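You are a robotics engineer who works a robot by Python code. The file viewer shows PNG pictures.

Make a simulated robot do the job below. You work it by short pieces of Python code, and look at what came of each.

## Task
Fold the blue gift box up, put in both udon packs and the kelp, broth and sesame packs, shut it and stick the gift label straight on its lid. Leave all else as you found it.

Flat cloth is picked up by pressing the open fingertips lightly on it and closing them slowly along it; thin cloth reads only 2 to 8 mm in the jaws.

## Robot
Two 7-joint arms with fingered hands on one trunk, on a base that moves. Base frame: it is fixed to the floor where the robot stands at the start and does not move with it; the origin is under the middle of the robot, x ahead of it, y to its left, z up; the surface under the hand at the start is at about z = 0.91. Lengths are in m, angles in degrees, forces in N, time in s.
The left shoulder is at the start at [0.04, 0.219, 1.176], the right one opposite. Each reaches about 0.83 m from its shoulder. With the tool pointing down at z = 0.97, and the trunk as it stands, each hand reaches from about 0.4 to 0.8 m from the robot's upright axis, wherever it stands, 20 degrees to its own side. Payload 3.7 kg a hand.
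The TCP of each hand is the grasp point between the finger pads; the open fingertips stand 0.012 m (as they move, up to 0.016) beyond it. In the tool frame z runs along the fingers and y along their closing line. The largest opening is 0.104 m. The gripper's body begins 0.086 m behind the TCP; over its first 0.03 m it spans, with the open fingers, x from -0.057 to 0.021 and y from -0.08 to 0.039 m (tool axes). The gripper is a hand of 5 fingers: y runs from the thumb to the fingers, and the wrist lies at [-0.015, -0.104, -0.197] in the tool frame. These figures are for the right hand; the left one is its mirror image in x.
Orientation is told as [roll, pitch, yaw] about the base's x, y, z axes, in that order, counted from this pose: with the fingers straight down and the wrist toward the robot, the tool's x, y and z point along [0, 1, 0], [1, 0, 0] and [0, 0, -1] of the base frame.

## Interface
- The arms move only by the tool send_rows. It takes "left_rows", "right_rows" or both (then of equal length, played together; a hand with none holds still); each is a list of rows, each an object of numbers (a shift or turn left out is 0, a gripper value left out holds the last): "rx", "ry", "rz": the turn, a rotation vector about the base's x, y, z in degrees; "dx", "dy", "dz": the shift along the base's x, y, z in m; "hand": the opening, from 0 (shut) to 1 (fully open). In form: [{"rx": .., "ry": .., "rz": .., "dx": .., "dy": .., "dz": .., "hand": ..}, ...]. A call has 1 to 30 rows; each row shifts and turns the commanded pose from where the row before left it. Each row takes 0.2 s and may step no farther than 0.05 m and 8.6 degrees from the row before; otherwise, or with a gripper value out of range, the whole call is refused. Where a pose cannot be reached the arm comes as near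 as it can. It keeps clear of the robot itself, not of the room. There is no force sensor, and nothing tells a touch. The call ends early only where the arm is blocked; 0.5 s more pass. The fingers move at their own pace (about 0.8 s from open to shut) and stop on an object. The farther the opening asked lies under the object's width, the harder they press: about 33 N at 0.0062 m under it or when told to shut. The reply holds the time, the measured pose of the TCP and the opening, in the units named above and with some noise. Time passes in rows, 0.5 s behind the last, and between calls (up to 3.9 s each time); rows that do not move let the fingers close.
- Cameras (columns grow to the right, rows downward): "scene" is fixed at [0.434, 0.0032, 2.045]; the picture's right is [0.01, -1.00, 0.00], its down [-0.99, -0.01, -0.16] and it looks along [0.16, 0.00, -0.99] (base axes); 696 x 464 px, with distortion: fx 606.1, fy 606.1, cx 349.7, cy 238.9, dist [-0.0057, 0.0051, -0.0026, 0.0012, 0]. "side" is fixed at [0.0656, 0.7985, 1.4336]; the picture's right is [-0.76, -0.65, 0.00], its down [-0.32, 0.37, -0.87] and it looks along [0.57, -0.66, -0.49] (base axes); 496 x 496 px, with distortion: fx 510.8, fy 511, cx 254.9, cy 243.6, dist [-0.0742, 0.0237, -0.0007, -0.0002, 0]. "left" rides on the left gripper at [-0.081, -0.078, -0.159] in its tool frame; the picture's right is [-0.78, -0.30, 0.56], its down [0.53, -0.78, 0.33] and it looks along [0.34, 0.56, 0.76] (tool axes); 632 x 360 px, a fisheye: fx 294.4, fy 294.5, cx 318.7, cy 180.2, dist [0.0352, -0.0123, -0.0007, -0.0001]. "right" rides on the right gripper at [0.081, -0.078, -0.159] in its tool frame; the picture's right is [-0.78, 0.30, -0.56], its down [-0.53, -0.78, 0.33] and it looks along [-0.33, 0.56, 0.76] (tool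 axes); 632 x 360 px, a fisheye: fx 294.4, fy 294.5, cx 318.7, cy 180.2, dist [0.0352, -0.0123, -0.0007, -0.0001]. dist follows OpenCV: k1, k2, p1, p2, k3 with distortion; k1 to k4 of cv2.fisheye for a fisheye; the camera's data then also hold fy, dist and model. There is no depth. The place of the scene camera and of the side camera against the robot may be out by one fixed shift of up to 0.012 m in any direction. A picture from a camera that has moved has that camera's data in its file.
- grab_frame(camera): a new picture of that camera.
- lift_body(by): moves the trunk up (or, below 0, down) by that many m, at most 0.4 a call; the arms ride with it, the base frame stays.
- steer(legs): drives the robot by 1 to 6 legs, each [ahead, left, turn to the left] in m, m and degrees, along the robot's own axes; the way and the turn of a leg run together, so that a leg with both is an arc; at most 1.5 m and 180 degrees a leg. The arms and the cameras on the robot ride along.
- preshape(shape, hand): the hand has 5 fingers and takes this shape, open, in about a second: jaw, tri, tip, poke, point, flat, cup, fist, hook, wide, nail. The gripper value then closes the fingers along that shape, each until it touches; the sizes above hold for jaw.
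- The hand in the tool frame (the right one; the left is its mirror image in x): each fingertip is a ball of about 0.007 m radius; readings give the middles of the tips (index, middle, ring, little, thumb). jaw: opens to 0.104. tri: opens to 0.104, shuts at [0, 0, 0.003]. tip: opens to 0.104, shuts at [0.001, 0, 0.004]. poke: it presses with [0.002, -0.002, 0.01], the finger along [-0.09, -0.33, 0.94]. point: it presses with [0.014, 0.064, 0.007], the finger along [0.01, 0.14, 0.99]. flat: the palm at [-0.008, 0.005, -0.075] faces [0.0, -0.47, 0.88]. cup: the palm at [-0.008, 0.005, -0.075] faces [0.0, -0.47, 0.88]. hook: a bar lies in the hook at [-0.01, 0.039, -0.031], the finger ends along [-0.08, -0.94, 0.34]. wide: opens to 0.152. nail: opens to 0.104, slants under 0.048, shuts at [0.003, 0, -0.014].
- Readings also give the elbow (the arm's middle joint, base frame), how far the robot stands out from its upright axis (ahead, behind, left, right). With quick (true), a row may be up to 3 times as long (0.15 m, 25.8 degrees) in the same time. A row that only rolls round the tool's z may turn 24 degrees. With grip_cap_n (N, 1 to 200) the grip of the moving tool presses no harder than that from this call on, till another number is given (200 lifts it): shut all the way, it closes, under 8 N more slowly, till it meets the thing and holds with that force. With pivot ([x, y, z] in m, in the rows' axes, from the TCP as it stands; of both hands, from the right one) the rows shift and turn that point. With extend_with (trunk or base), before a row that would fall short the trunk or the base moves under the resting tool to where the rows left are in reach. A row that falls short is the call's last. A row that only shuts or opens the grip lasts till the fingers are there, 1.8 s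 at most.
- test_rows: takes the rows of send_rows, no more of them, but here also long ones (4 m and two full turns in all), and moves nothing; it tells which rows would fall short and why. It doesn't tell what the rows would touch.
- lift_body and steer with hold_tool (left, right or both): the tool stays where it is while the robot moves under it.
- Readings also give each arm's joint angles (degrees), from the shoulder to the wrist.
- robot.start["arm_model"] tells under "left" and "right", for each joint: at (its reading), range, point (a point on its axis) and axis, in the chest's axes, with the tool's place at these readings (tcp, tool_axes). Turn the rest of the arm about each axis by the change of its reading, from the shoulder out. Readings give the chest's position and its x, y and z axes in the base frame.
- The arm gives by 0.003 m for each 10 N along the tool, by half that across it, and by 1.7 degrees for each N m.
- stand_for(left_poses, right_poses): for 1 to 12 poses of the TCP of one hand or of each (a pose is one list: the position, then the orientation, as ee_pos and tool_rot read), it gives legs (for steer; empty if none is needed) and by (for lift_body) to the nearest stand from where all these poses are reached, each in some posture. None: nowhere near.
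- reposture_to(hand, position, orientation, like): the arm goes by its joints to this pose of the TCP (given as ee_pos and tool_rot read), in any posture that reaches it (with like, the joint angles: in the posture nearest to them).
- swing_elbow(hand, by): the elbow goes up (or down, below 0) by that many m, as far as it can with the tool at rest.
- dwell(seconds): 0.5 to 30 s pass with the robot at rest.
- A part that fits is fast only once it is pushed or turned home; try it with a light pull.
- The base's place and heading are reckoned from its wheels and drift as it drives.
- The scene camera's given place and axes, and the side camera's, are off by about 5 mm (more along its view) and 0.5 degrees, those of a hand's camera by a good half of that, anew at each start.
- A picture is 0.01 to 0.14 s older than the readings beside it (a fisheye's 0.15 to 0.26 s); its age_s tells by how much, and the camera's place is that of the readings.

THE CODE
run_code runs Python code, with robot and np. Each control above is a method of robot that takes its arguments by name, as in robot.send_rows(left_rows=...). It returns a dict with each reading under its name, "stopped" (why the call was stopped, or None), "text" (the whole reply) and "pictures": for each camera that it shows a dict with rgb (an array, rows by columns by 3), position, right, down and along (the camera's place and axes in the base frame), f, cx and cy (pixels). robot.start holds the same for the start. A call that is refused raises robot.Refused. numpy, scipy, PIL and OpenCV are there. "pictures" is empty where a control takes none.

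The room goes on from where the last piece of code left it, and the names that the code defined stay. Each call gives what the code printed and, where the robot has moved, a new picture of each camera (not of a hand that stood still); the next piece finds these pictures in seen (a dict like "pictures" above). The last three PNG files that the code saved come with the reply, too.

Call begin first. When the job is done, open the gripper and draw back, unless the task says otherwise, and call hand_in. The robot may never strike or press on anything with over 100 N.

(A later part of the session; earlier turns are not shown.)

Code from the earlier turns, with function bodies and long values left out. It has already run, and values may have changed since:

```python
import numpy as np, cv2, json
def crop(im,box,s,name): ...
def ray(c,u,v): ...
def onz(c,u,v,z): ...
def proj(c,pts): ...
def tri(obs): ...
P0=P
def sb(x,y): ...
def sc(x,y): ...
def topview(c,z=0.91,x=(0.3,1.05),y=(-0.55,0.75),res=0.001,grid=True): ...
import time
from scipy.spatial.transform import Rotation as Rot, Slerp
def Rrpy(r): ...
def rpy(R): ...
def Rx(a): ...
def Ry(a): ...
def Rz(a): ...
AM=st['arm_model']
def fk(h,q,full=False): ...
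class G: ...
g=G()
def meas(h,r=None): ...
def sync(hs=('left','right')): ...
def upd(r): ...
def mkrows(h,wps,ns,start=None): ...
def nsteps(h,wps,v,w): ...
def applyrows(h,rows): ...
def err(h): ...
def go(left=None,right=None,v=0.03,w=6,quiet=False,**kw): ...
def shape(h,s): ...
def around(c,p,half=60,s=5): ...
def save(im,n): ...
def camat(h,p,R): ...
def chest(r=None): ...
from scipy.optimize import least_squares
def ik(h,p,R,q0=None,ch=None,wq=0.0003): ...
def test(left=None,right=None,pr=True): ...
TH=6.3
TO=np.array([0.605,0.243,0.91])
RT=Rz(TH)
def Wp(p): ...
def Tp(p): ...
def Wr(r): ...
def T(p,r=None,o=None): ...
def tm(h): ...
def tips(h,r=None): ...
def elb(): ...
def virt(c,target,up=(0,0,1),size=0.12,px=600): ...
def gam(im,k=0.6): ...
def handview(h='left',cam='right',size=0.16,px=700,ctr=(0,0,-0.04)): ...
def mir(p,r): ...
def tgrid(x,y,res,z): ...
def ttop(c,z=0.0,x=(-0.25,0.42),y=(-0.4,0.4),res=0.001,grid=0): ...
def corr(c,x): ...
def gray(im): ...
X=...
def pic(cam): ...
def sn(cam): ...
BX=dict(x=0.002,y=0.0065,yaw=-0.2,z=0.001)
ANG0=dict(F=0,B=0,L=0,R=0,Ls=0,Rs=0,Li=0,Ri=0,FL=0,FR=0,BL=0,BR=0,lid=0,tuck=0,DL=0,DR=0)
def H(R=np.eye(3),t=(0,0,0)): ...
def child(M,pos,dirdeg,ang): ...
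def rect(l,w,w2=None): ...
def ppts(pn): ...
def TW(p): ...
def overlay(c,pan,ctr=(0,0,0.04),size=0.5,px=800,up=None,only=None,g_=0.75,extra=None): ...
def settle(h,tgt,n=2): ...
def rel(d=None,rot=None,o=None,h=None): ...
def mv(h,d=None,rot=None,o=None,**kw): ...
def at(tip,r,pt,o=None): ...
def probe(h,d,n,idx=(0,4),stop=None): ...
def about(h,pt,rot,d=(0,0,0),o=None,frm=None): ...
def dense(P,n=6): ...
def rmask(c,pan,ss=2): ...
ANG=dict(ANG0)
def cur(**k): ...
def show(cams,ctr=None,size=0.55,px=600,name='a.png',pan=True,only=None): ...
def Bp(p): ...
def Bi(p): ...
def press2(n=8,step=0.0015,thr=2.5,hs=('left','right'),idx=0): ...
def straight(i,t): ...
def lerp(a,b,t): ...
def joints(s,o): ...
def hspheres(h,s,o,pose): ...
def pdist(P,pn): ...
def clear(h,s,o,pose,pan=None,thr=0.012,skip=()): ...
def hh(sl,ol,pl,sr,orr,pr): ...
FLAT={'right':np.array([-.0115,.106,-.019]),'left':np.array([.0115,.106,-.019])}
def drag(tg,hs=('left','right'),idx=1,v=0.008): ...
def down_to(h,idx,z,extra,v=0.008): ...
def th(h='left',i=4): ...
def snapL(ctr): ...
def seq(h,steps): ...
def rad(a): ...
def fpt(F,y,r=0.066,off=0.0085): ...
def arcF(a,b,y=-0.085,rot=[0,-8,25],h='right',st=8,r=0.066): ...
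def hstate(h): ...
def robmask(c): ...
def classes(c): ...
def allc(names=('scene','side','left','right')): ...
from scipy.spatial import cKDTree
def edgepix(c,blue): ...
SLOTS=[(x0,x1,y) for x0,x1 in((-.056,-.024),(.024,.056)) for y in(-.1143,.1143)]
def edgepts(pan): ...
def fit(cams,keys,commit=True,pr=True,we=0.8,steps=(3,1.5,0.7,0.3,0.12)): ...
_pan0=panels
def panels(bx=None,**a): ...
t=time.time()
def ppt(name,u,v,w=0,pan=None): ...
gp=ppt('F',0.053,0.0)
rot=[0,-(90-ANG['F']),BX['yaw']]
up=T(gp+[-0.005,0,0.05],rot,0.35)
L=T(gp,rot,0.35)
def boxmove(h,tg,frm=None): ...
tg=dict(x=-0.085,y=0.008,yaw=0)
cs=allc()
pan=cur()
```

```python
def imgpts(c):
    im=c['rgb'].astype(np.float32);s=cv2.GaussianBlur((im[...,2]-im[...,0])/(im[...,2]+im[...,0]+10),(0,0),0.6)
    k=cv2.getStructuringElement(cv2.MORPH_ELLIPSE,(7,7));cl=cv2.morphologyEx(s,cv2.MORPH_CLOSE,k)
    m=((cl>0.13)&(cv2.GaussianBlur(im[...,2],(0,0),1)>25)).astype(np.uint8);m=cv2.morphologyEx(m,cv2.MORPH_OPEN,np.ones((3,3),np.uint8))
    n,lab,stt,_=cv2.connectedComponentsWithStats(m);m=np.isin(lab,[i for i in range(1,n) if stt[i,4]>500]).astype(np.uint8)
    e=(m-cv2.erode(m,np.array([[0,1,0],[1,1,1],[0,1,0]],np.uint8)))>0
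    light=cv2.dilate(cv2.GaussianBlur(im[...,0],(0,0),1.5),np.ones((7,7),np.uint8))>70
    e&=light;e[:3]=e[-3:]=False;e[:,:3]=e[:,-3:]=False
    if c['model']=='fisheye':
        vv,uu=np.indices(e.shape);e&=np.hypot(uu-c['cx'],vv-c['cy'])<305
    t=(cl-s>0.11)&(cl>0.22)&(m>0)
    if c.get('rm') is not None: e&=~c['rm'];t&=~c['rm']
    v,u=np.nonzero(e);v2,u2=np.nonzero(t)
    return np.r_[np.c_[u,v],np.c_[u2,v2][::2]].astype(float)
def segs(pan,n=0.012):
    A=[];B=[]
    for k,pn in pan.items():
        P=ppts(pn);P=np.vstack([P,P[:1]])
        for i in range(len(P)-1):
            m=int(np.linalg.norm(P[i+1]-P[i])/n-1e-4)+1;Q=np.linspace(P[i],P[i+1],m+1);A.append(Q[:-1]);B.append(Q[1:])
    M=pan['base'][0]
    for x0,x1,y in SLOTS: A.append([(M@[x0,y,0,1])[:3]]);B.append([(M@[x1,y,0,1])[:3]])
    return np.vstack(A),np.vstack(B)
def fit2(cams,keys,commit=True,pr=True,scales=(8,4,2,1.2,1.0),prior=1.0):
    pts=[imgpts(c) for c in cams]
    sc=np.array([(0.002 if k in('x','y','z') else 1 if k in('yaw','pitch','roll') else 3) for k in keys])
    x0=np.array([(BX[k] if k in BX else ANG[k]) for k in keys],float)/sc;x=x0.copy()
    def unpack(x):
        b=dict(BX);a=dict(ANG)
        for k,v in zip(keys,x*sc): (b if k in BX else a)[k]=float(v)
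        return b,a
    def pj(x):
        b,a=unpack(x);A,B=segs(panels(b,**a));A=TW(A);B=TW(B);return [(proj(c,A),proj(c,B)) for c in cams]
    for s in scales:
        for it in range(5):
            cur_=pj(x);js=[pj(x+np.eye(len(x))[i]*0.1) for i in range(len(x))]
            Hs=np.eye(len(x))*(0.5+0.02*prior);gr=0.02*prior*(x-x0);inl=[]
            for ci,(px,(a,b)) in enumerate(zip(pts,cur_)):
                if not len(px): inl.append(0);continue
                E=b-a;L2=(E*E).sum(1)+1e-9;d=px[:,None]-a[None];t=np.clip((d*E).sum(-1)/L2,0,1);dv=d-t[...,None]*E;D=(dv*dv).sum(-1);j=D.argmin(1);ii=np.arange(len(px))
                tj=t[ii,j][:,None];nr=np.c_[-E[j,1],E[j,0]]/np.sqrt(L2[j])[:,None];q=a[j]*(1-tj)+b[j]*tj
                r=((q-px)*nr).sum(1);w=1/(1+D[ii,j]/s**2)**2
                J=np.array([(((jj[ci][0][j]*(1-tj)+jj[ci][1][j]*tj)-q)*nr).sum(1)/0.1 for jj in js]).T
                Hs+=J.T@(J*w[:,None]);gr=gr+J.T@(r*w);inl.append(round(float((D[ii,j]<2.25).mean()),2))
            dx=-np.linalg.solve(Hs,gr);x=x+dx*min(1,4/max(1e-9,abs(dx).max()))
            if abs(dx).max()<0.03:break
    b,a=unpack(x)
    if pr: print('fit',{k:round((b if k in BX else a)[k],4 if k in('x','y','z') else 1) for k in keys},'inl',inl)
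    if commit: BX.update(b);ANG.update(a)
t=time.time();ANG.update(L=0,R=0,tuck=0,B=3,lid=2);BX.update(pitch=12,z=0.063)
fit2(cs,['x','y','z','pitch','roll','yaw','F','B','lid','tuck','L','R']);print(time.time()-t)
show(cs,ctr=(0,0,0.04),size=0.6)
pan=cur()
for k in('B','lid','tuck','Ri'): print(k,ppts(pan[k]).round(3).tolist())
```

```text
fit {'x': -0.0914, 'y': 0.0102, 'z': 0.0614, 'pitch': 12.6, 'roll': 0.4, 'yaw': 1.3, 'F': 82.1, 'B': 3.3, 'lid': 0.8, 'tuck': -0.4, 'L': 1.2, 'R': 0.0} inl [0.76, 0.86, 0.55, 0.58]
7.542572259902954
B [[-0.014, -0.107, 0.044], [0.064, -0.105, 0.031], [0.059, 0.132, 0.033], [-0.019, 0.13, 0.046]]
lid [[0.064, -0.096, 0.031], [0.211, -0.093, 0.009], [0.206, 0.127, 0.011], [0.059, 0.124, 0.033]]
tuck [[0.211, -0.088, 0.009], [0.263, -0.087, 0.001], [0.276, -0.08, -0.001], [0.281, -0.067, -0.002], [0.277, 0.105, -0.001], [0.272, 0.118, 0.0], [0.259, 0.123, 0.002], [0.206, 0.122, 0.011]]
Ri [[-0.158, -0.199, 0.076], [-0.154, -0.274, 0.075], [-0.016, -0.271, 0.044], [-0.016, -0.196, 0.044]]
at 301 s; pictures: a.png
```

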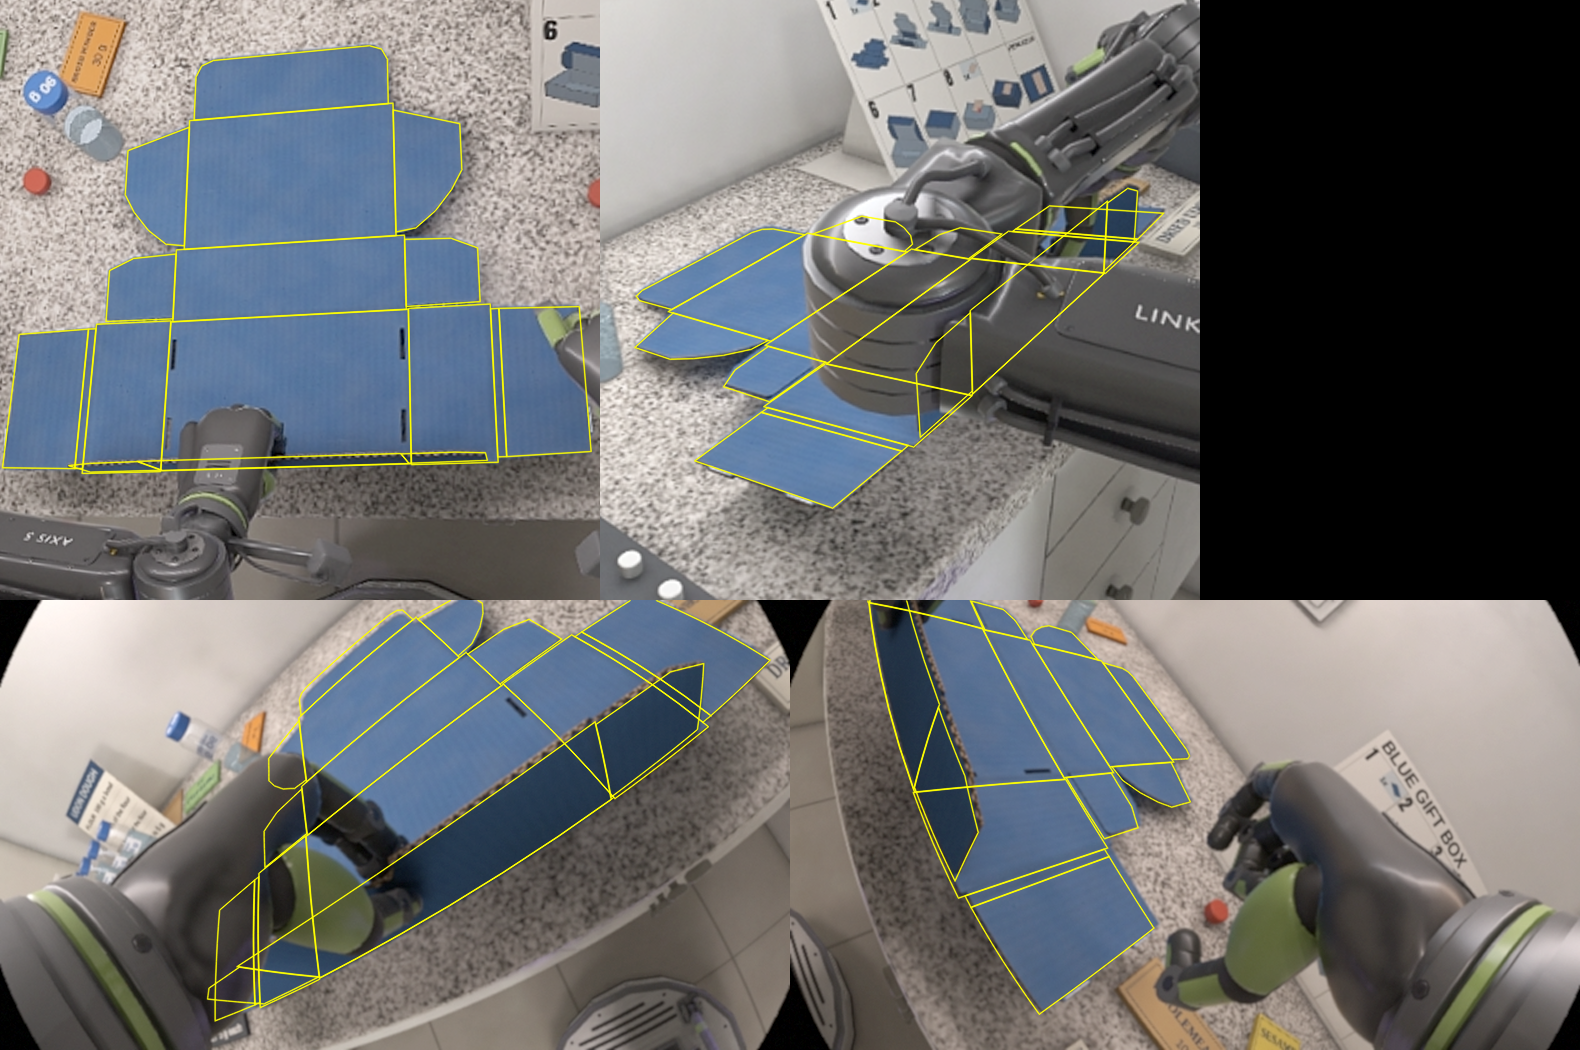

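```python
def unit(v): v=np.array(v,float);return v/np.linalg.norm(v)
def frame2(a,b):
    a=unit(a);b=unit(np.array(b)-a*(a@b));return np.array([a,b,np.cross(a,b)]).T
FD=unit([0,.75,.66]);FNn=unit([0,-.66,.75])
def spat(h,pt,d,n):
    R=frame2(d,n)@frame2(FD,FNn).T
    return at(FLAT[h],R,pt)
def bpose(B,r,beta,gam,y=-0.085,lag=0,bx=None,off=0.009):
    bx=bx or BX;Q=Rz(bx['yaw']);u=np.array([np.cos(rad(B)),0,np.sin(rad(B))]);n=np.array([-np.sin(rad(B)),0,np.cos(rad(B))]);v=np.array([0,1.,0])
    d=v*np.cos(rad(beta))*np.cos(rad(gam))+n*np.sin(rad(beta))-u*np.sin(rad(gam))*np.cos(rad(beta))
    n2=np.array([-np.sin(rad(B-lag)),0,np.cos(rad(B-lag))])
    pt=np.array([.077,y,.001])+r*u-off*n
    return spat('right',Q@pt+[bx['x'],bx['y'],0],Q@d,Q@n2)
def chain(h,wps,s,o,pans=None,q=None,thr=0.01,skip=()):
    q=q if q is not None else g.last[h+'_joint angles']
    for i,w in enumerate(wps):
        q,e,pts=ik(h,w[0],w[1],q);pts=Tp(pts)
        print(i,'e%.3f'%e,q.round(0),'elb',pts[3].round(2),clear(h,s,o,w,pans[i] if pans else None,thr,skip))
    return q
bflat=dict(x=-0.084,y=0.009,z=0.001,yaw=0.7,pitch=0,roll=0)
plan=[(14,.10,-15,-12),(25,.10,-9,-3),(40,.10,0,8),(60,.09,10,12),(80,.08,14,14),(100,.072,14,14),(120,.068,12,14),(138,.066,8,14)]
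wps=[bpose(*p,bx=bflat,lag=max(0,(p[0]-90)*0.35)) for p in plan]
pans=[panels(bflat,F=84,B=p[0],lid=-max(0,p[0]-115)) for p in plan]
pre=(wps[0][0]+RT@[0,-0.12,0.0],wps[0][1],None);pre2=(wps[0][0]+RT@[-0.03,-0.14,0.12],wps[0][1],None)
print(rpy(RT.T@pre[1]),g.last['right_joint angles'])
p0,R0_=g.cmd['right'];sl=Slerp([0,1],Rot.from_matrix([R0_,pre2[1]]))
trans=[(p0+(pre2[0]-p0)*t+[0,0,0.03*np.sin(np.pi*t)],sl(t).as_matrix(),None) for t in np.linspace(0,1,7)[1:]]
q=chain('right',trans+[pre],'flat',1,[cur()]*7)
chain('right',wps,'flat',1,pans,q)
test(right=trans+[pre]+wps)
```

```text
[157.7897  51.2439  60.6822] [43.2, 46.8, -9.4, 110.8, 70.3, -84.7, -2.2]
0 e0.000 [ 57.  41. -14.  90.  77. -95.  10.] elb [-0.34 -0.43  0.15] {}
1 e0.000 [  66.   36.  -15.   69.   82. -102.   20.] elb [-0.3  -0.41  0.18] {}
2 e0.000 [  74.   32.  -15.   48.   86. -106.   31.] elb [-0.28 -0.39  0.21] {}
3 e0.000 [  79.   28.  -13.   28.   89. -108.   42.] elb [-0.27 -0.37  0.23] {}
4 e0.000 [  79.   26.   -9.   16.   93. -107.   57.] elb [-0.27 -0.36  0.23] {}
5 e0.000 [  67.   25.   -0.   30.  102. -100.   85.] elb [-0.28 -0.36  0.17] {}
6 e0.025 [ 70.  21.  -5.   3. 100. -97.  61.] elb [-0.28 -0.34  0.15] {'table': 'mid3:8 mid2:8 lit2:10'}
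0 e0.000 [ 70.  10.  -6.   3.  99. -89.  60.] elb [-0.25 -0.28  0.18] {'B': 'ring2:-9 ring3:-8 lit3:-4', 'BR': 'ring2:-7 ring1:-5 lit2:-4', 'lid': 'ring3:-8 ring2:-6 idx3:-5', 'DR': 'idx2:-9 mid1:-8 mid2:-8', 'table': 'mid3:8 mid2:8 lit2:10'}
1 e0.027 [ 71.  11.  -7.   3. 101. -98.  50.] elb [-0.26 -0.29  0.14] {'B': 'ring3:-7 lit3:-6 ring2:-5', 'BR': 'lit2:-8 lit3:-8 lit1:-8', 'lid': 'ring3:-8 ring2:-4 idx3:-4', 'DR': 'idx1:-9 mid1:-6 idx2:-6'}
2 e0.059 [  73.   12.   -8.    3.  100. -109.   38.] elb [-0.26 -0.29  0.16] {'B': 'ring3:-4 lit3:-1 ring2:2', 'BR': 'lit3:-6 lit2:-0 lit1:0', 'lid': 'ring3:-6 idx3:-2 mid3:1', 'DR': 'th3:-6 th2:-2 ring3:-2'}
3 e0.063 [  75.   13.  -13.    3.   98. -114.   19.] elb [-0.26 -0.3   0.17] {'B': 'ring3:-4 ring2:4 lit3:5', 'BR': 'lit3:0 ring3:5 ring2:5', 'lid': 'ring3:-2 idx3:0 mid3:1', 'DR': 'th2:-4 th3:-3 th1:1'}
4 e0.041 [  78.   16.  -89.   10.  163. -114.   -3.] elb [-0.25 -0.29  0.2 ] {'B': 'ring3:-4 mid3:1 ring2:6', 'BR': 'lit3:3 ring3:6 ring2:7', 'lid': 'mid3:1 idx3:1 ring3:7', 'DR': 'th3:2 th2:2 th1:5'}
5 e0.003 [  79.   15.  -96.   10.  163. -114.  -21.] elb [-0.24 -0.29  0.2 ] {'B': 'ring3:-5 mid3:1 ring2:5', 'BR': 'lit3:0 ring3:5 ring2:6', 'lid': 'idx3:2 mid3:3', 'DR': 'th3:5 th2:5 th1:7'}
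6 e0.000 [ 80.  38. -96.  55. 160. -84. -27.] elb [-0.29 -0.41  0.22] {'B': 'ring3:-7 mid3:1 ring2:2', 'BR': 'lit3:-6 ring3:2 ring2:2', 'lid': 'idx3:3 mid3:6', 'DR': 'th2:2 th3:3 th1:3'}
7 e0.000 [ 75.  48. -94.  73. 158. -66. -38.] elb [-0.33 -0.45  0.21] {'B': 'ring3:-7 ring2:-2 mid3:1', 'BR': 'lit3:-7 lit2:-5 ring3:-1', 'lid': 'idx3:0 idx2:6 th3:7', 'DR': 'th3:-6 th2:-4 th1:-1'}
right hand would fall short: row 7, 8, 9, 10, 11, 12, 13, 14 (row 7: the arm is stretched; short by 0.071 m and 0.0 degrees; another posture of the arm reaches the last pose; with extend_with the robot looks for a place from which the rows are in reach)
right fingertips at the last pose, as now bent (base frame): [[0.512, 0.104, 0.961], [0.521, 0.058, 0.968], [0.533, 0.047, 0.957], [0.544, 0.04, 0.951], [0.48, 0.052, 0.954]]
at 301 s; pictures: scene, side
```

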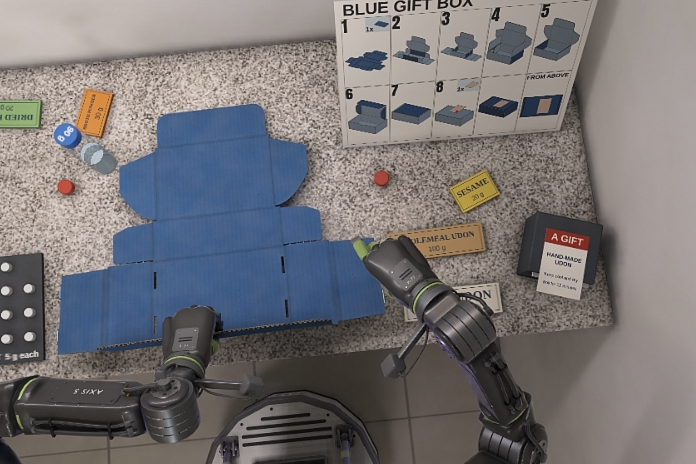

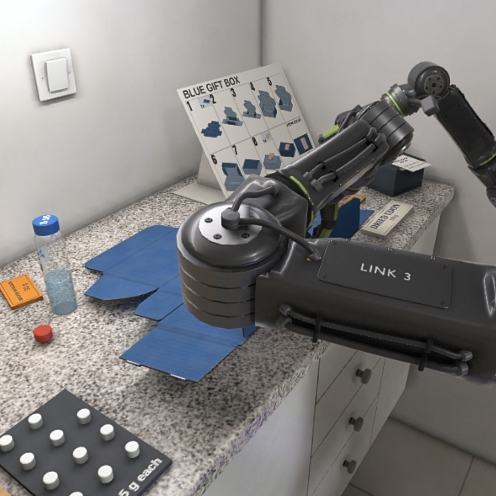

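```python
def chestat(ax,ay,head,dz=0):
    cp,cR=chest();p=Wp([ax,ay,0]);p[2]=cp[2]+dz;return p,Rz(TH+head)
print('axis now',Tp([*g.last['robot x, y, heading'][:2],0.91]),Tp(chest()[0]))
plan=[(14,.115,-15,-8),(25,.10,-13,-3),(45,.085,-8,5),(70,.072,0,12),(90,.068,5,14),(115,.066,8,16),(138,.064,8,16)]
wps=[bpose(*p,bx=bflat,lag=max(0,(p[0]-60)*0.3)) for p in plan]
pre=(wps[0][0]+RT@[-0.015,-0.11,0.005],wps[0][1],None)
Lp=[T([-0.165,0.008,0.053],[0,-5,0]),T([-0.16,0.008,0.19],[0,5,0]),T([-0.13,0.0,0.011],[0,3,0])]
for cand in[(-0.585,0,15),(-0.585,0,25),(-0.56,0,20),(-0.55,0.0,25),(-0.56,-0.05,25),(-0.56,0.05,25)]:
    ch=chestat(*cand);q=[50,40,-10,80,90,-90,60];out=[]
    for w in [pre]+wps:
        q,e,pts=ik('right',w[0],w[1],q,ch);out.append((int(q[3]),int(q[5]),round(e,3)))
    q=g.last['left_joint angles'];o2=[]
    for w in Lp:
        q,e,pts=ik('left',w[0],w[1],q,ch);o2.append((int(q[3]),int(q[5]),round(e,3)))
    print(cand,out,'L',o2)
print(g.last['left_joint angles'])
c=cs[0]
for z in(0.2,0.25,0.3): print(Tp(onz(c,300,391,z)))
```

```text
axis now [-0.589  -0.0025  0.    ] [-0.587  -0.0061  0.265 ]
(-0.585, 0, 15) [(15, -103, 0.0), (37, -89, 0.0), (41, -94, 0.0), (42, -103, 0.0), (47, -111, 0.0), (58, -111, 0.0), (77, -105, 0.0), (90, -97, 0.0)] L [(111, -89, 0.0), (98, -97, 0.0), (96, -81, 0.0)]
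(-0.585, 0, 25) [(38, -99, 0.0), (52, -86, 0.0), (55, -91, 0.0), (56, -101, 0.0), (60, -109, 0.0), (68, -109, 0.0), (84, -104, 0.0), (96, -98, 0.0)] L [(104, -84, 0.0), (90, -93, 0.0), (87, -77, 0.0)]
(-0.56, 0, 20) [(45, -97, 0.0), (57, -84, 0.0), (59, -90, 0.0), (60, -99, 0.0), (64, -108, 0.0), (72, -109, 0.0), (88, -104, 0.0), (99, -98, 0.0)] L [(113, -90, 0.0), (99, -97, 0.0), (98, -82, 0.0)]
(-0.55, 0.0, 25) [(54, -95, 0.0), (66, -82, 0.0), (68, -87, 0.0), (69, -97, 0.0), (72, -106, 0.0), (79, -108, 0.0), (94, -104, 0.0), (104, -100, 0.0)] L [(111, -88, 0.0), (98, -96, 0.0), (96, -81, 0.0)]
(-0.56, -0.05, 25) [(60, -89, 0.0), (67, -77, 0.0), (69, -83, 0.0), (70, -93, 0.0), (73, -101, 0.0), (81, -102, 0.0), (95, -99, 0.0), (106, -93, 0.0)] L [(114, -85, 0.0), (101, -93, 0.0), (99, -78, 0.0)]
(-0.56, 0.05, 25) [(35, -105, 0.0), (55, -89, 0.0), (57, -94, 0.0), (58, -104, 0.0), (62, -113, 0.0), (70, -113, 0.0), (85, -109, 0.0), (96, -105, 0.0)] L [(102, -88, 0.0), (89, -96, 0.0), (87, -80, 0.0)]
[93.7, 22.3, -80.1, 117.8, 63.1, -100.1, 90.2]
[-0.3242 -0.0436 -0.71  ]
[-0.3208 -0.0483 -0.66  ]
[-0.3174 -0.0529 -0.61  ]
at 301 s; pictures: none, as the robot has not moved
```

```python
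REF=ttop(corr(P0['scene'],X['scene']),0.0,x=(-0.25,0.42),y=(-0.7,0.68));REFG=gray(REF)
FIX={k:corr(P0[k],X[k]) for k in('scene','side')}
FIXT={k:(Tp(c['position']),RT.T@np.array([c['right'],c['down'],c['along']]).T) for k,c in FIX.items()}
def fixc(cam,c):
    if cam in FIXT:
        c=dict(c);c['position']=Wp(FIXT[cam][0]);c['right'],c['down'],c['along']=(RT@FIXT[cam][1]).T;return c
    return corr(c,X[cam])
def pic(cam): return fixc(cam,robot.grab_frame(camera=cam)['pictures'][cam])
def reloc(apply=True,S=22):
    global TO,TH,RT
    sg=gray(ttop(pic('scene'),0.0,x=(-0.25,0.42),y=(-0.7,0.68)));A=[];B=[]
    for h in('left','right'):
        tg=gray(ttop(pic(h),0.0,x=(-0.25,0.42),y=(-0.7,0.68)))
        for r_ in range(50,615,20):
            for c_ in range(50,1330,20):
                pa=REFG[r_-14:r_+15,c_-14:c_+15]
                if pa.mean()<135 or pa.min()<60 or pa.std()<10 or tg[r_,c_]==0: continue
                m=cv2.matchTemplate(tg[r_-14-S:r_+15+S,c_-14-S:c_+15+S],pa,cv2.TM_CCOEFF_NORMED);_,mx,_,(a,b)=cv2.minMaxLoc(m)
                if mx>0.72 and 0<a<2*S and 0<b<2*S:
                    da=(m[b,a+1]-m[b,a-1])/(2*(2*mx-m[b,a+1]-m[b,a-1]));db=(m[b+1,a]-m[b-1,a])/(2*(2*mx-m[b+1,a]-m[b-1,a]))
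                    A.append([.42-r_*.001,.68-c_*.001]);B.append([.42-(r_+b+db-S)*.001,.68-(c_+a+da-S)*.001])
    A=np.array(A);B=np.array(B)
    def f(v): return ((A@Rz(v[2])[:2,:2].T+v[:2]-B)*1000).ravel()
    s=least_squares(lambda v:np.r_[f(v),v[2]/0.3],np.r_[np.median(B-A,0),0],loss='cauchy',f_scale=1.0,x_scale=[.001,.001,.1])
    print('reloc n',len(A),'inl',int((np.hypot(*f(s.x).reshape(-1,2).T)<2).sum()),'shift mm',s.x[:2]*1000,'deg',s.x[2],'spread',A.std(0))
    if apply: TO=Wp([s.x[0],s.x[1],0]);TH+=s.x[2];RT=Rz(TH)
def axisT(): r=g.last['robot x, y, heading'];return Tp([r[0],r[1],0.91])[:2],r[2]-TH
def drive(ax,ay,head,hold=None):
    p,hd=axisT();d=Rz(-hd)[:2,:2]@(np.array([ax,ay])-p);legs=[]
    if np.linalg.norm(d)>0.004: legs.append([float(d[0]),float(d[1]),0])
    if abs(head-hd)>0.5: legs.append([0,0,float(head-hd)])
    r=upd(robot.steer(legs=legs,**({'hold_tool':hold} if hold else {})));sync();print('axis',axisT(),elb())
go(left=rel([-0.005,0,-0.079],rot=[0,-8,0],h='left'),v=0.012)
reloc(False)
a=tm('left');drive(-0.55,-0.03,22,'both');print(a,tm('left'))
reloc()
BX.update(bflat);ANG.update(ANG0);ANG['F']=84
cs=allc();fit2(cs,['x','y','yaw','F'])
```

```text
left pos [0.4369 0.2354 0.9644] rot [-0.1, -5.8, 6.1] err mm [-1.8  0.3  1.1] [ 0.4  0.1 -0. ] w 0.0
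reloc n 129 inl 44 shift mm [ 1.2958 -0.7918] deg 0.0808801168523424 spread [0.1592 0.3107]
axis (array([-0.5471, -0.0356]), 21.599999999999998) {'left': array([-0.307 ,  0.3228,  0.2374]), 'right': array([-0.3202, -0.4508,  0.0762])}
(array([-0.1679,  0.0109,  0.0544]), array([-0.1, -5.8, -0.2])) (array([-0.1678,  0.0099,  0.0529]), array([-0.2, -5.8, -0.2]))
reloc n 130 inl 35 shift mm [-3.2091 -1.7393] deg 0.25005712944980885 spread [0.1617 0.304 ]
fit {'x': -0.0868, 'y': 0.0141, 'yaw': 2.5, 'F': 90.8} inl [0.76, 0.84, 0.55, 0.71]
at 308 s; pictures: scene, left, side
```

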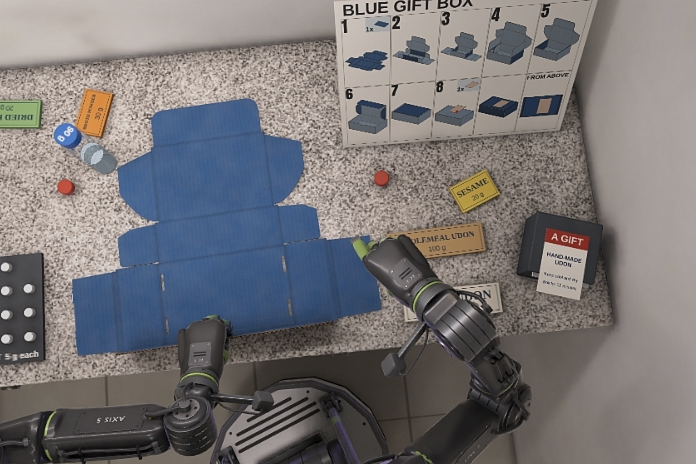

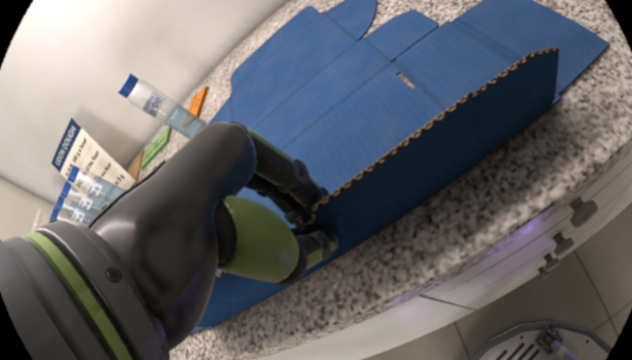

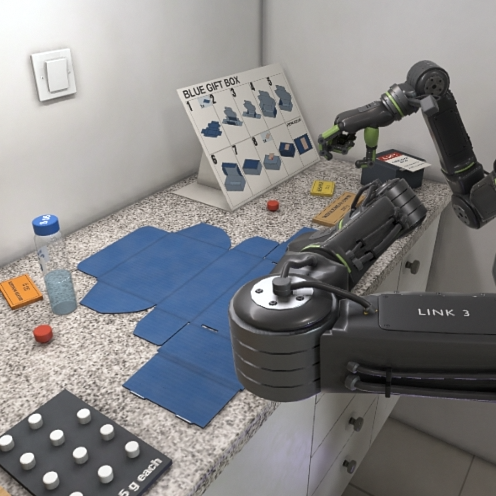

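```python
go(left=boxmove('left',dict(x=-0.085,y=0.008,yaw=-0.5)),quiet=True)
r=upd(robot.swing_elbow(hand='right',by=0.13));sync(['right']);print(elb(),g.last['right_joint angles'])
shape('right','flat')
cs=allc();BX.update(x=-0.085,y=0.008,yaw=0);fit2(cs,['x','y','yaw','F']);bflat=dict(BX)
wps=[bpose(*p,bx=bflat,lag=max(0,(p[0]-60)*0.3)) for p in plan]
pre=(wps[0][0]+RT@[-0.012,-0.11,0.0],wps[0][1],None);pre2=(wps[0][0]+RT@[-0.03,-0.11,0.10],wps[0][1],None)
def blend(a,b,n=6,lift=0.0):
    sl=Slerp([0,1],Rot.from_matrix([a[1],b[1]]))
    return [(a[0]+(b[0]-a[0])*t+[0,0,lift*np.sin(np.pi*t)],sl(t).as_matrix(),None) for t in np.linspace(0,1,n+1)[1:]]
trans=blend(g.cmd['right'],pre2,5,0.02)
q=chain('right',trans+[pre],'flat',1,[cur()]*6)
test(right=trans+[pre]+wps)
```

```text
{'left': array([-0.3072,  0.3289,  0.2406]), 'right': array([-0.402 , -0.5301,  0.2082])} [-57.9, 67.4, 81.8, 133.3, 88.0, -62.8, 9.5]
fit {'x': -0.0849, 'y': 0.0113, 'yaw': 3.1, 'F': 88.3} inl [0.76, 0.91, 0.58, 0.55]
0 e0.000 [-58.  80.  81. 113. 107. -70.  21.] elb [-0.34 -0.52  0.24] {}
1 e0.000 [-61.  89.  76.  93. 126. -74.  29.] elb [-0.3  -0.51  0.27] {}
2 e0.000 [-65.  96.  69.  77. 148. -77.  37.] elb [-0.27 -0.49  0.28] {}
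3 e0.021 [-65.  97.  61.  75. 163. -74.  53.] elb [-0.26 -0.49  0.28] {}
4 e0.061 [-65.  91.  63.  86. 163. -60.  83.] elb [-0.29 -0.51  0.26] {}
5 e0.092 [-65.  92.  51.  86. 163. -53.  76.] elb [-0.29 -0.5   0.26] {}
every row is in reach
right fingertips at the last pose, as now bent (base frame): [[0.553, 0.16, 0.982], [0.563, 0.165, 0.961], [0.565, 0.148, 0.942], [0.569, 0.117, 0.926], [0.53, 0.121, 1.024]]
at 311 s; pictures: scene, right, left, side
```

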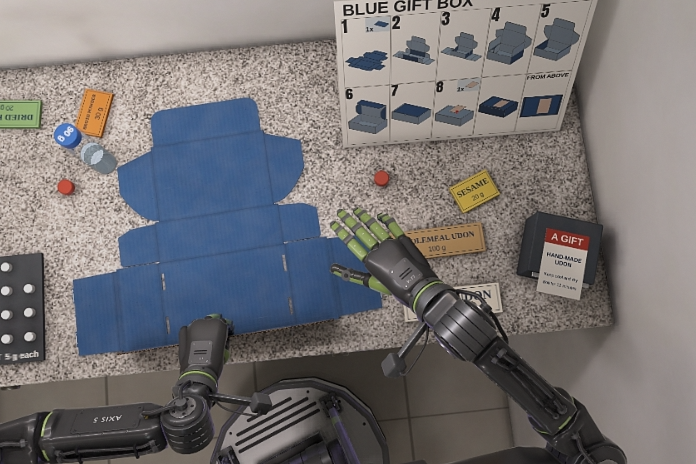

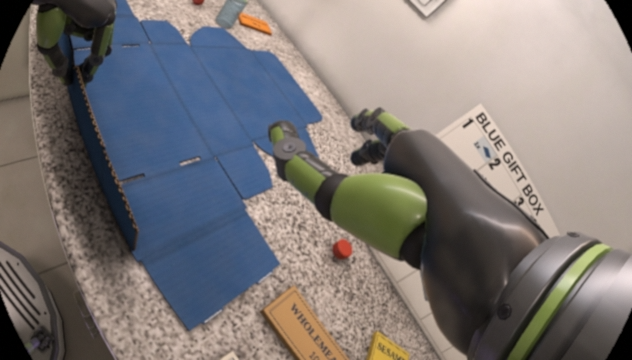

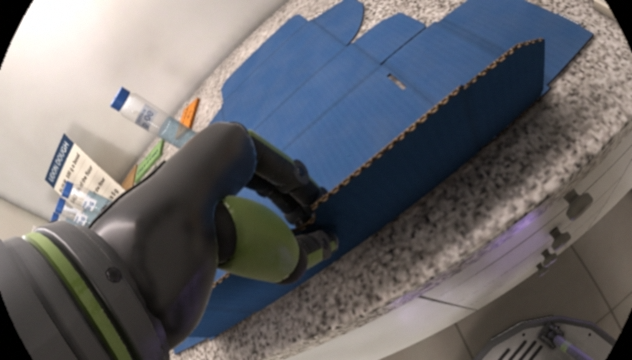

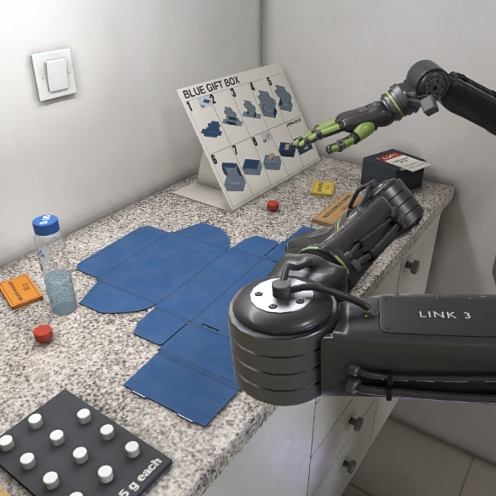

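```python
def postures(h,w,n=40,ch=None,seed=0):
    rs=np.random.RandomState(seed);rng=np.array(AM[h]['range'],float);out=[]
    for i in range(n):
        q0=np.array([rs.uniform(20,140),rs.uniform(0,110),rs.uniform(-120,40),rs.uniform(40,110),rs.uniform(0,150),rs.uniform(-100,-30),rs.uniform(-120,120)])
        q,e,pts=ik(h,w[0],w[1],q0,ch)
        if e<0.001: out.append((q,Tp(pts[3]),np.minimum(q-rng[:,0],rng[:,1]-q).min()))
    return sorted(out,key=lambda t:t[1][2])
for w,nm in((pre2,'pre2'),(pre,'pre'),(wps[3],'70'),(wps[6],'138')):
    print(nm)
    for q,e,m in postures('right',w,24)[::3]: print('  ',q.round(0),e.round(2),round(m))
```

```text
pre2
   [  37.   32.   35.   70.   98. -108.  105.] [-0.21 -0.32  0.06] 7
   [ 25.  56.   4.  70. 135. -83.  93.] [-0.25 -0.43  0.11] 29
   [ 31.  71. -23.  70. 159. -75.  79.] [-0.25 -0.47  0.18] 5
   [  68.   79.  -78.   70.    1.   72. -114.] [-0.25 -0.48  0.24] 43
   [ -65.  105.   40.   70.   20.   75. -126.] [-0.24 -0.47  0.29] 1
pre
   [  35.   31.   34.   54.   93. -108.   86.] [-0.21 -0.32  0.06] 7
   [ 31.  58. -22.  54. 150. -83.  71.] [-0.24 -0.43  0.12] 14
   [  34.   61.  -31.   54.  -23.   81. -113.] [-0.23 -0.43  0.14] 34
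   [ 37.  63. -40.  54. 163. -80.  64.] [-0.23 -0.44  0.15] 1
   [  74.   68. -107.   54. -162.  -81.   47.] [-0.21 -0.44  0.22] 2
70
   [  32.   29.   18.   70.  105. -114.   43.] [-0.22 -0.31  0.04] 1
   [  31.   30.   16.   70.  107. -112.   43.] [-0.22 -0.31  0.04] 3
   [ 29.  44.  -4.  70. 126. -99.  36.] [-0.23 -0.37  0.07] 16
   [ 35.  57. -29.  70. 145. -89.  26.] [-0.22 -0.42  0.12] 19
   [ 39.  60. -37.  70. 150. -87.  23.] [-0.22 -0.42  0.14] 14
   [  46.   63.  -51.   70.  -22.   84. -162.] [-0.22 -0.43  0.16] 10
   [ 53.  65. -62.  70. 163. -83.  14.] [-0.21 -0.43  0.18] 1
138
   [  12.   20.   32.  104.   91. -114.    7.] [-0.32 -0.3  -0.02] 1
   [  11.   22.   30.  104.   93. -111.    7.] [-0.32 -0.31 -0.02] 4
   [   5.   32.   23.  104.  101. -100.    5.] [-0.33 -0.37  0.  ] 15
   [ -5.  66.  -1. 104. 132. -65. -12.] [-0.32 -0.49  0.13] 32
   [ 10.  82. -29. 104. 152. -55. -27.] [-0.29 -0.5   0.21] 12
   [ 44.  85. -67. 104. 160. -53. -33.] [-0.28 -0.5   0.24] 4
   [ 71.  86. -96. 104. 163. -52. -36.] [-0.28 -0.5   0.25] 1
at 311 s; pictures: none, as the robot has not moved
```

```python
upd(robot.lift_body(by=0.05,hold_tool='both'));sync()
def armclear(h):
    cp,cR=chest();pts=Tp(fk(h,g.last[h+'_joint angles'],True)[2]@cR.T+cp)
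    P=np.vstack([np.linspace(pts[1],pts[3],10),np.linspace(pts[3],pts[5],10)]);r=np.r_[np.full(10,.068),np.linspace(.065,.055,10)]
    dt=(np.where(P[:,0]>-.213,P[:,2],np.hypot(np.maximum(P[:,2],0),P[:,0]+.213))-r).min();dw=(P[:,1]+.713-r).min()
    return round(dt,3),round(dw,3)
def steps(h,wps,v=0.03,w=6,pr=True,minc=0.018,**kw):
    for wp in wps:
        go(**{h:wp},v=v,w=w,quiet=True,**kw);c=armclear(h)
        if pr: print(np.round(g.last[h+'_joint angles']),elb()[h].round(2),c,(err(h)[0]@RT).round(1),(err(h)[1]@RT).round(1))
        if min(c)<minc: raise RuntimeError('arm near furniture')
steps('right',blend(g.cmd['right'],pre2,5,0.02))
```

```text
[-48.  76.  64. 116. 102. -65.  19.] [-0.35 -0.52  0.27] (np.float64(0.233), np.float64(0.121)) [ 0.4  1.2 -0.9] [ 0.  -0.1 -0.2]
[-48.  86.  56.  96. 126. -68.  25.] [-0.31 -0.51  0.3 ] (np.float64(0.25), np.float64(0.131)) [ 1.   0.7 -1.2] [-0.1 -0.1 -0.2]
[-54.  96.  48.  79. 154. -71.  28.] [-0.27 -0.5   0.33] (np.float64(0.25), np.float64(0.15)) [ 0.1 -0.5  0.9] [ 0.2  0.1 -0.3]
[-63.  98.  52.  74. 164. -73.  33.] [-0.26 -0.49  0.33] (np.float64(0.226), np.float64(0.157)) [-17.1  -2.9  -0.1] [ -9.2 -12.9   3.9]
[-63.  98.  52.  75. 164. -72.  34.] [-0.26 -0.49  0.33] (np.float64(0.226), np.float64(0.157)) [-47.  -11.5  -0.3] [-25.  -36.9  11.8]
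at 320 s; pictures: scene, right, side
```

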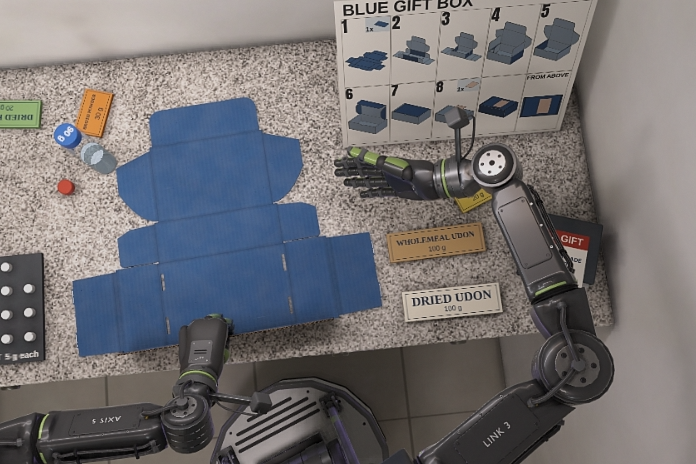

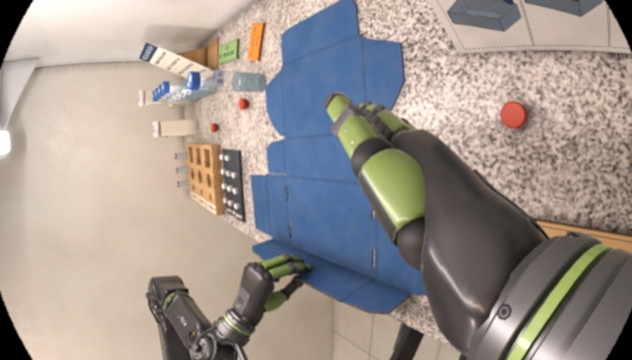

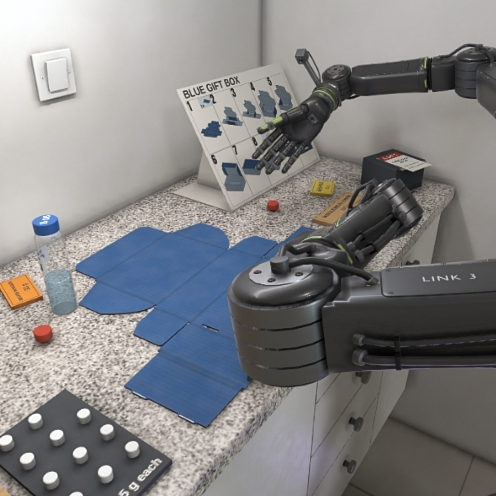

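```python
print(g.last['text'][-420:])
_upd0=upd
def upd(r):
    t=r.get('text','')
    if not r.get('stopped') and ('fell short' in t or 'falls short' in t or 'short by' in t): r['stopped']=t[t.rfind('chest axes'):].split('\n',1)[-1]
    return _upd0(r)
sync(['right'])
upd(robot.swing_elbow(hand='right',by=-0.17));sync(['right']);print(elb(),g.last['right_joint angles'],armclear('right'))
steps('right',blend(g.cmd['right'],pre2,3))
```

```text
can: row 1 (row 1: joint 1, 5 at its end (1 is at the shoulder); short by 0.005 m and 4.0 degrees)
right joints allow a turn about the tool's z of: [60.0, 0.0]
trunk travel left (down, up): [-0.462, 0.009]
robot x, y, heading: [0.0651, 0.1476, 27.9]
stands out: [0.544, 0.297, 0.306, 0.656]
chest position: [0.0658, 0.1494, 1.224]
chest axes: [[0.8836, 0.4683, -0.002], [-0.4683, 0.8836, 0.0025], [0.003, -0.0013, 1.0]]
{'left': array([-0.3086,  0.3247,  0.2612]), 'right': array([-0.2626, -0.486 ,  0.3306])} [-62.9, 98.3, 51.6, 74.8, 163.8, -72.4, 33.6] (np.float64(0.226), np.float64(0.157))
STOPPED: chest axes: [[0.8836, 0.4683, -0.002], [-0.4683, 0.8836, 0.0025], [0.003, -0.0013, 1.0]]
t: 320.8
left_ee_pos: [0.4407, 0.2322, 0.9632]
left_tool_rot: [-0.1, -5.7, 2.9]
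left_gripper_width: 0.0
left_shape: tri
left_fingertips: [[-0.0091, 0.006, 0.0032], [0.0084, 0.0043, 0.0036], [0.0244, -0.004, -0.0661], [0.0363, -0.0051, -0.0715], [-0.0009, -0.0082, 0.0021]]
left_joint angles: [80.6, 8.0, -97.2, 118.3, 34.9, -85.0, 89.3]
left_elbow: [0.2584, 0.5283, 1.1712]
right_ee_pos: [0.6452, 0.015, 1.1274]
right_tool_rot: [90.1, 43.9, 33.1]
right_gripper_width: 0.0
right_shape: flat
right_fingertips: [[0.0109, 0.0964, -0.0234], [-0.0102, 0.1057, -0.019], [-0.0315, 0.0983, -0.0244], [-0.0552,
Traceback (most recent call last):
  File "code47", line 10, in <module>
    steps('right',blend(g.cmd['right'],pre2,3))
    ~~~~~^^^^^^^^^^^^^^^^^^^^^^^^^^^^^^^^^^^^^^
  File "code46", line 10, in steps
    go(**{h:wp},v=v,w=w,quiet=True,**kw);c=armclear(h)
    ~~^^^^^^^^^^^^^^^^^^^^^^^^^^^^^^^^^^
  File "code4", line 53, in go
    print(r['text'][:600]); sync(rows.keys()); raise RuntimeError('stopped')
                                               ^^^^^^^^^^^^^^^^^^^^^^^^^^^^^
RuntimeError: stopped
at 321 s; pictures: scene, side
```

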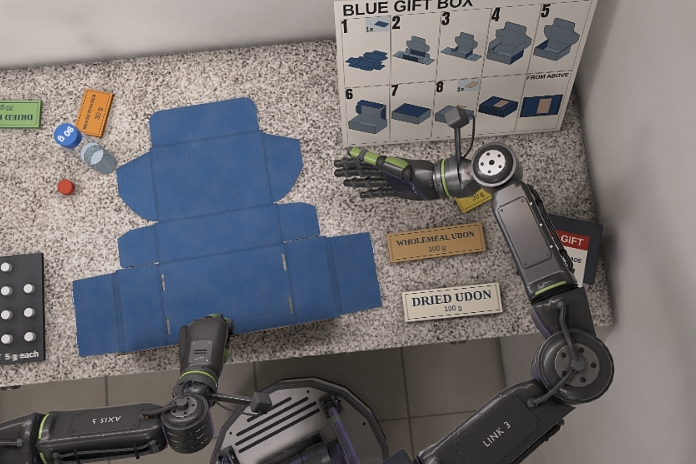

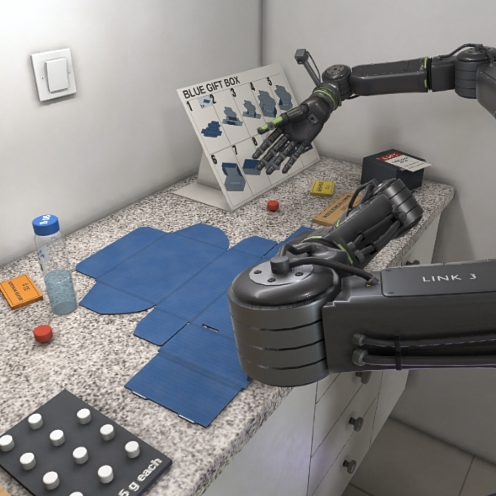

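```python
def upd(r):
    t=r.get('text','')
    if not r.get('stopped') and 'short by' in t:
        r['stopped']=[l for l in t.split('\n') if 'short by' in l][0]
    return _upd0(r)
def repost(h,w,like):
    r=upd(robot.reposture_to(hand=h,position=[float(x) for x in w[0]],orientation=[float(x) for x in rpy(w[1])],like=[float(x) for x in like]));sync([h])
    print(h,r[h+'_joint angles'],elb()[h],armclear(h),tm(h))
p,R=meas('right');w=(p+RT@[-0.02,0,0.02],R,None)
ps=postures('right',w,30)
for q,e,m in ps[::3]: print('  ',q.round(0),e.round(2),round(m))
q=max([t for t in ps if t[0][5]<0 and t[0][4]>0 and 0.15<t[1][2]<0.25],key=lambda t:t[2])[0];print(q)
repost('right',w,q)
steps('right',blend(g.cmd['right'],pre2,3))
```

```text
[  32.   43.   28.   81.   97. -114.   71.] [-0.22 -0.38  0.13] 1
   [  31.   44.   28.   81.   97. -113.   71.] [-0.22 -0.38  0.13] 2
   [  28.   49.   23.   81.  104. -107.   69.] [-0.24 -0.41  0.14] 8
   [  24.   54.   18.   81.  110. -101.   67.] [-0.25 -0.43  0.16] 14
   [ 31.  84. -27.  81. 148. -76.  47.] [-0.28 -0.5   0.29] 16
   [ 36.  85. -34.  81. 150. -75.  46.] [-0.28 -0.5   0.29] 14
   [ 59.  87. -60.  81. 153. -74.  44.] [-0.28 -0.5   0.3 ] 11
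   [ 75.  87. -77.  81. 154. -74.  43.] [-0.28 -0.5   0.31] 10
   [ 107.   87. -111.   81.  -23.   73. -139.] [-0.28 -0.5   0.32] 33
   [ 139.   85. -146.   81.  -19.   72. -142.] [-0.28 -0.5   0.33] 1
[ 17.9708  69.8742   3.6632  80.5472 128.8735 -86.4083  59.0364]
right [17.1, 69.5, 4.7, 80.8, 128.7, -86.5, 59.0] [-0.2744 -0.4762  0.2177] (np.float64(0.157), np.float64(0.167)) (array([-0.0026, -0.2294,  0.2365]), array([90.4   , 43.9   , 26.8499]))
[ 20.  65.   1.  75. 132. -86.  66.] [-0.27 -0.46  0.2 ] (np.float64(0.136), np.float64(0.182)) [-0.1 -0.   1.4] [-0.1 -0.1 -0. ]
[ 21.  61.  -1.  70. 137. -85.  75.] [-0.26 -0.45  0.18] (np.float64(0.118), np.float64(0.195)) [-0.4  0.1  0.1] [-0.1  0.3 -0. ]
[ 21.  58.  -1.  68. 141. -82.  84.] [-0.26 -0.44  0.16] (np.float64(0.102), np.float64(0.206)) [ 0.5 -1.   1.2] [-0.2  0.3  0. ]
at 327 s; pictures: scene, right, side
```

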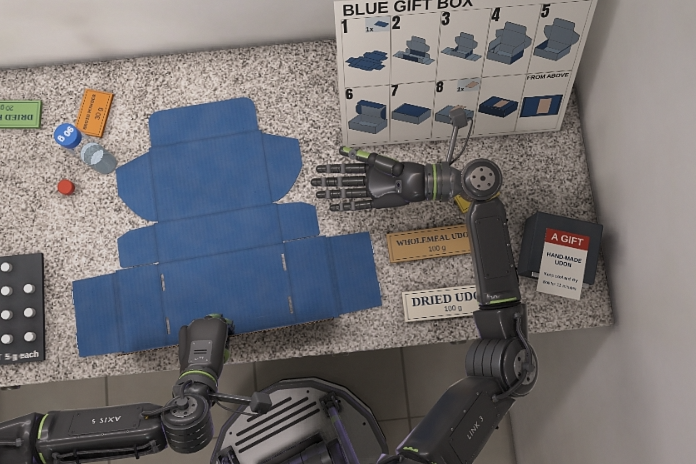

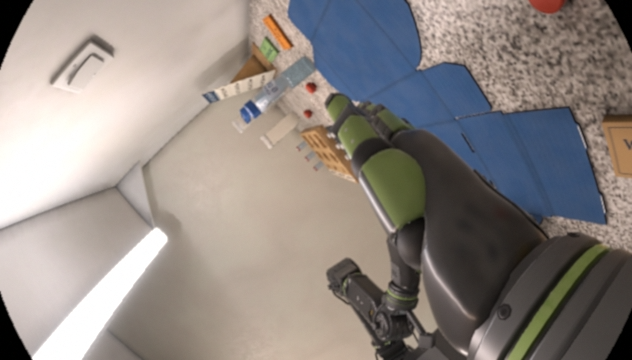

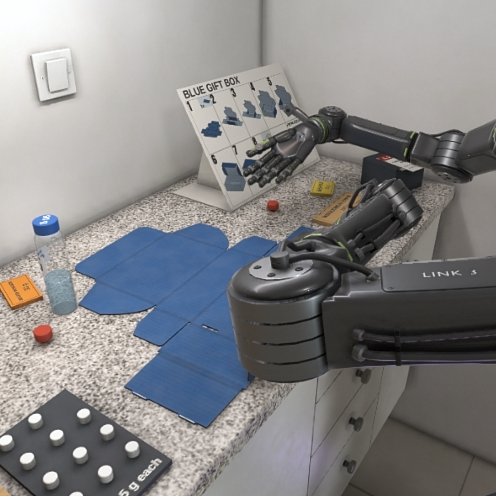

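```python
go(left=rel([0,0,0.01],o=0.0,h='left'),grip_cap_n=30,quiet=True)
go(left=rel([0,0,0],rot=[0,0,-5],h='left'),w=2,quiet=True)
go(left=rel([0.003,-0.004,0.12],rot=[0,14,0],h='left'),v=0.012,quiet=True)
BX.update(z=0.1,pitch=19,x=-0.098,yaw=1);ANG.update(B=3,lid=1,F=83)
cs=allc(('scene','side','left','right'));fit2(cs,['x','y','z','pitch','roll','yaw','F','B','lid','L','R'])
pan=cur()
for k in('B','DR','Ri'): print(k,ppts(pan[k]).round(3).tolist())
print(tm('left'))
w0=spat('right',[0.095,-0.08,0.012],[np.sin(rad(6)),np.cos(rad(16)),-np.sin(rad(16))],[0.1,0,1])
pre=(w0[0]+RT@[-0.012,-0.11,0.012],w0[1],None)
for w in blend(pre,w0,4): print(clear('right','flat',1,w,pan))
print(clear('right','flat',1,pre,pan))
```

```text
fit {'x': -0.0999, 'y': 0.0002, 'z': 0.1101, 'pitch': 20.0, 'roll': 0.5, 'yaw': -1.3, 'F': 81.1, 'B': 2.2, 'lid': 1.9, 'L': -1.2, 'R': -1.3} inl [0.76, 0.97, 0.71, 0.72]
B [[-0.031, -0.12, 0.083], [0.044, -0.122, 0.059], [0.05, 0.115, 0.061], [-0.025, 0.117, 0.085]]
DR [[0.048, -0.113, 0.058], [0.051, -0.133, 0.057], [0.066, -0.154, 0.052], [0.087, -0.171, 0.046], [0.107, -0.183, 0.04], [0.157, -0.184, 0.026], [0.18, -0.116, 0.02]]
Ri [[-0.175, -0.206, 0.132], [-0.175, -0.281, 0.129], [-0.042, -0.284, 0.08], [-0.037, -0.209, 0.082]]
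(array([-0.1618,  0.0053,  0.1835]), array([-2.3   ,  7.9   , -8.6501]))
{'DR': 'idx3:6 idx2:11 ring3:12'}
{'DR': 'th3:3 idx2:5 idx1:6', 'table': 'mid3:11 mid2:11'}
{'DR': 'th3:-3 idx1:-2 mid1:5', 'table': 'mid3:8 mid2:8 idx2:11'}
{'BR': 'palm:8 lit1:10', 'DR': 'palm:-12 idx1:-10 th3:-6', 'table': 'mid3:5 mid2:5 idx2:8'}
{}
at 332 s; pictures: scene, left, side
```

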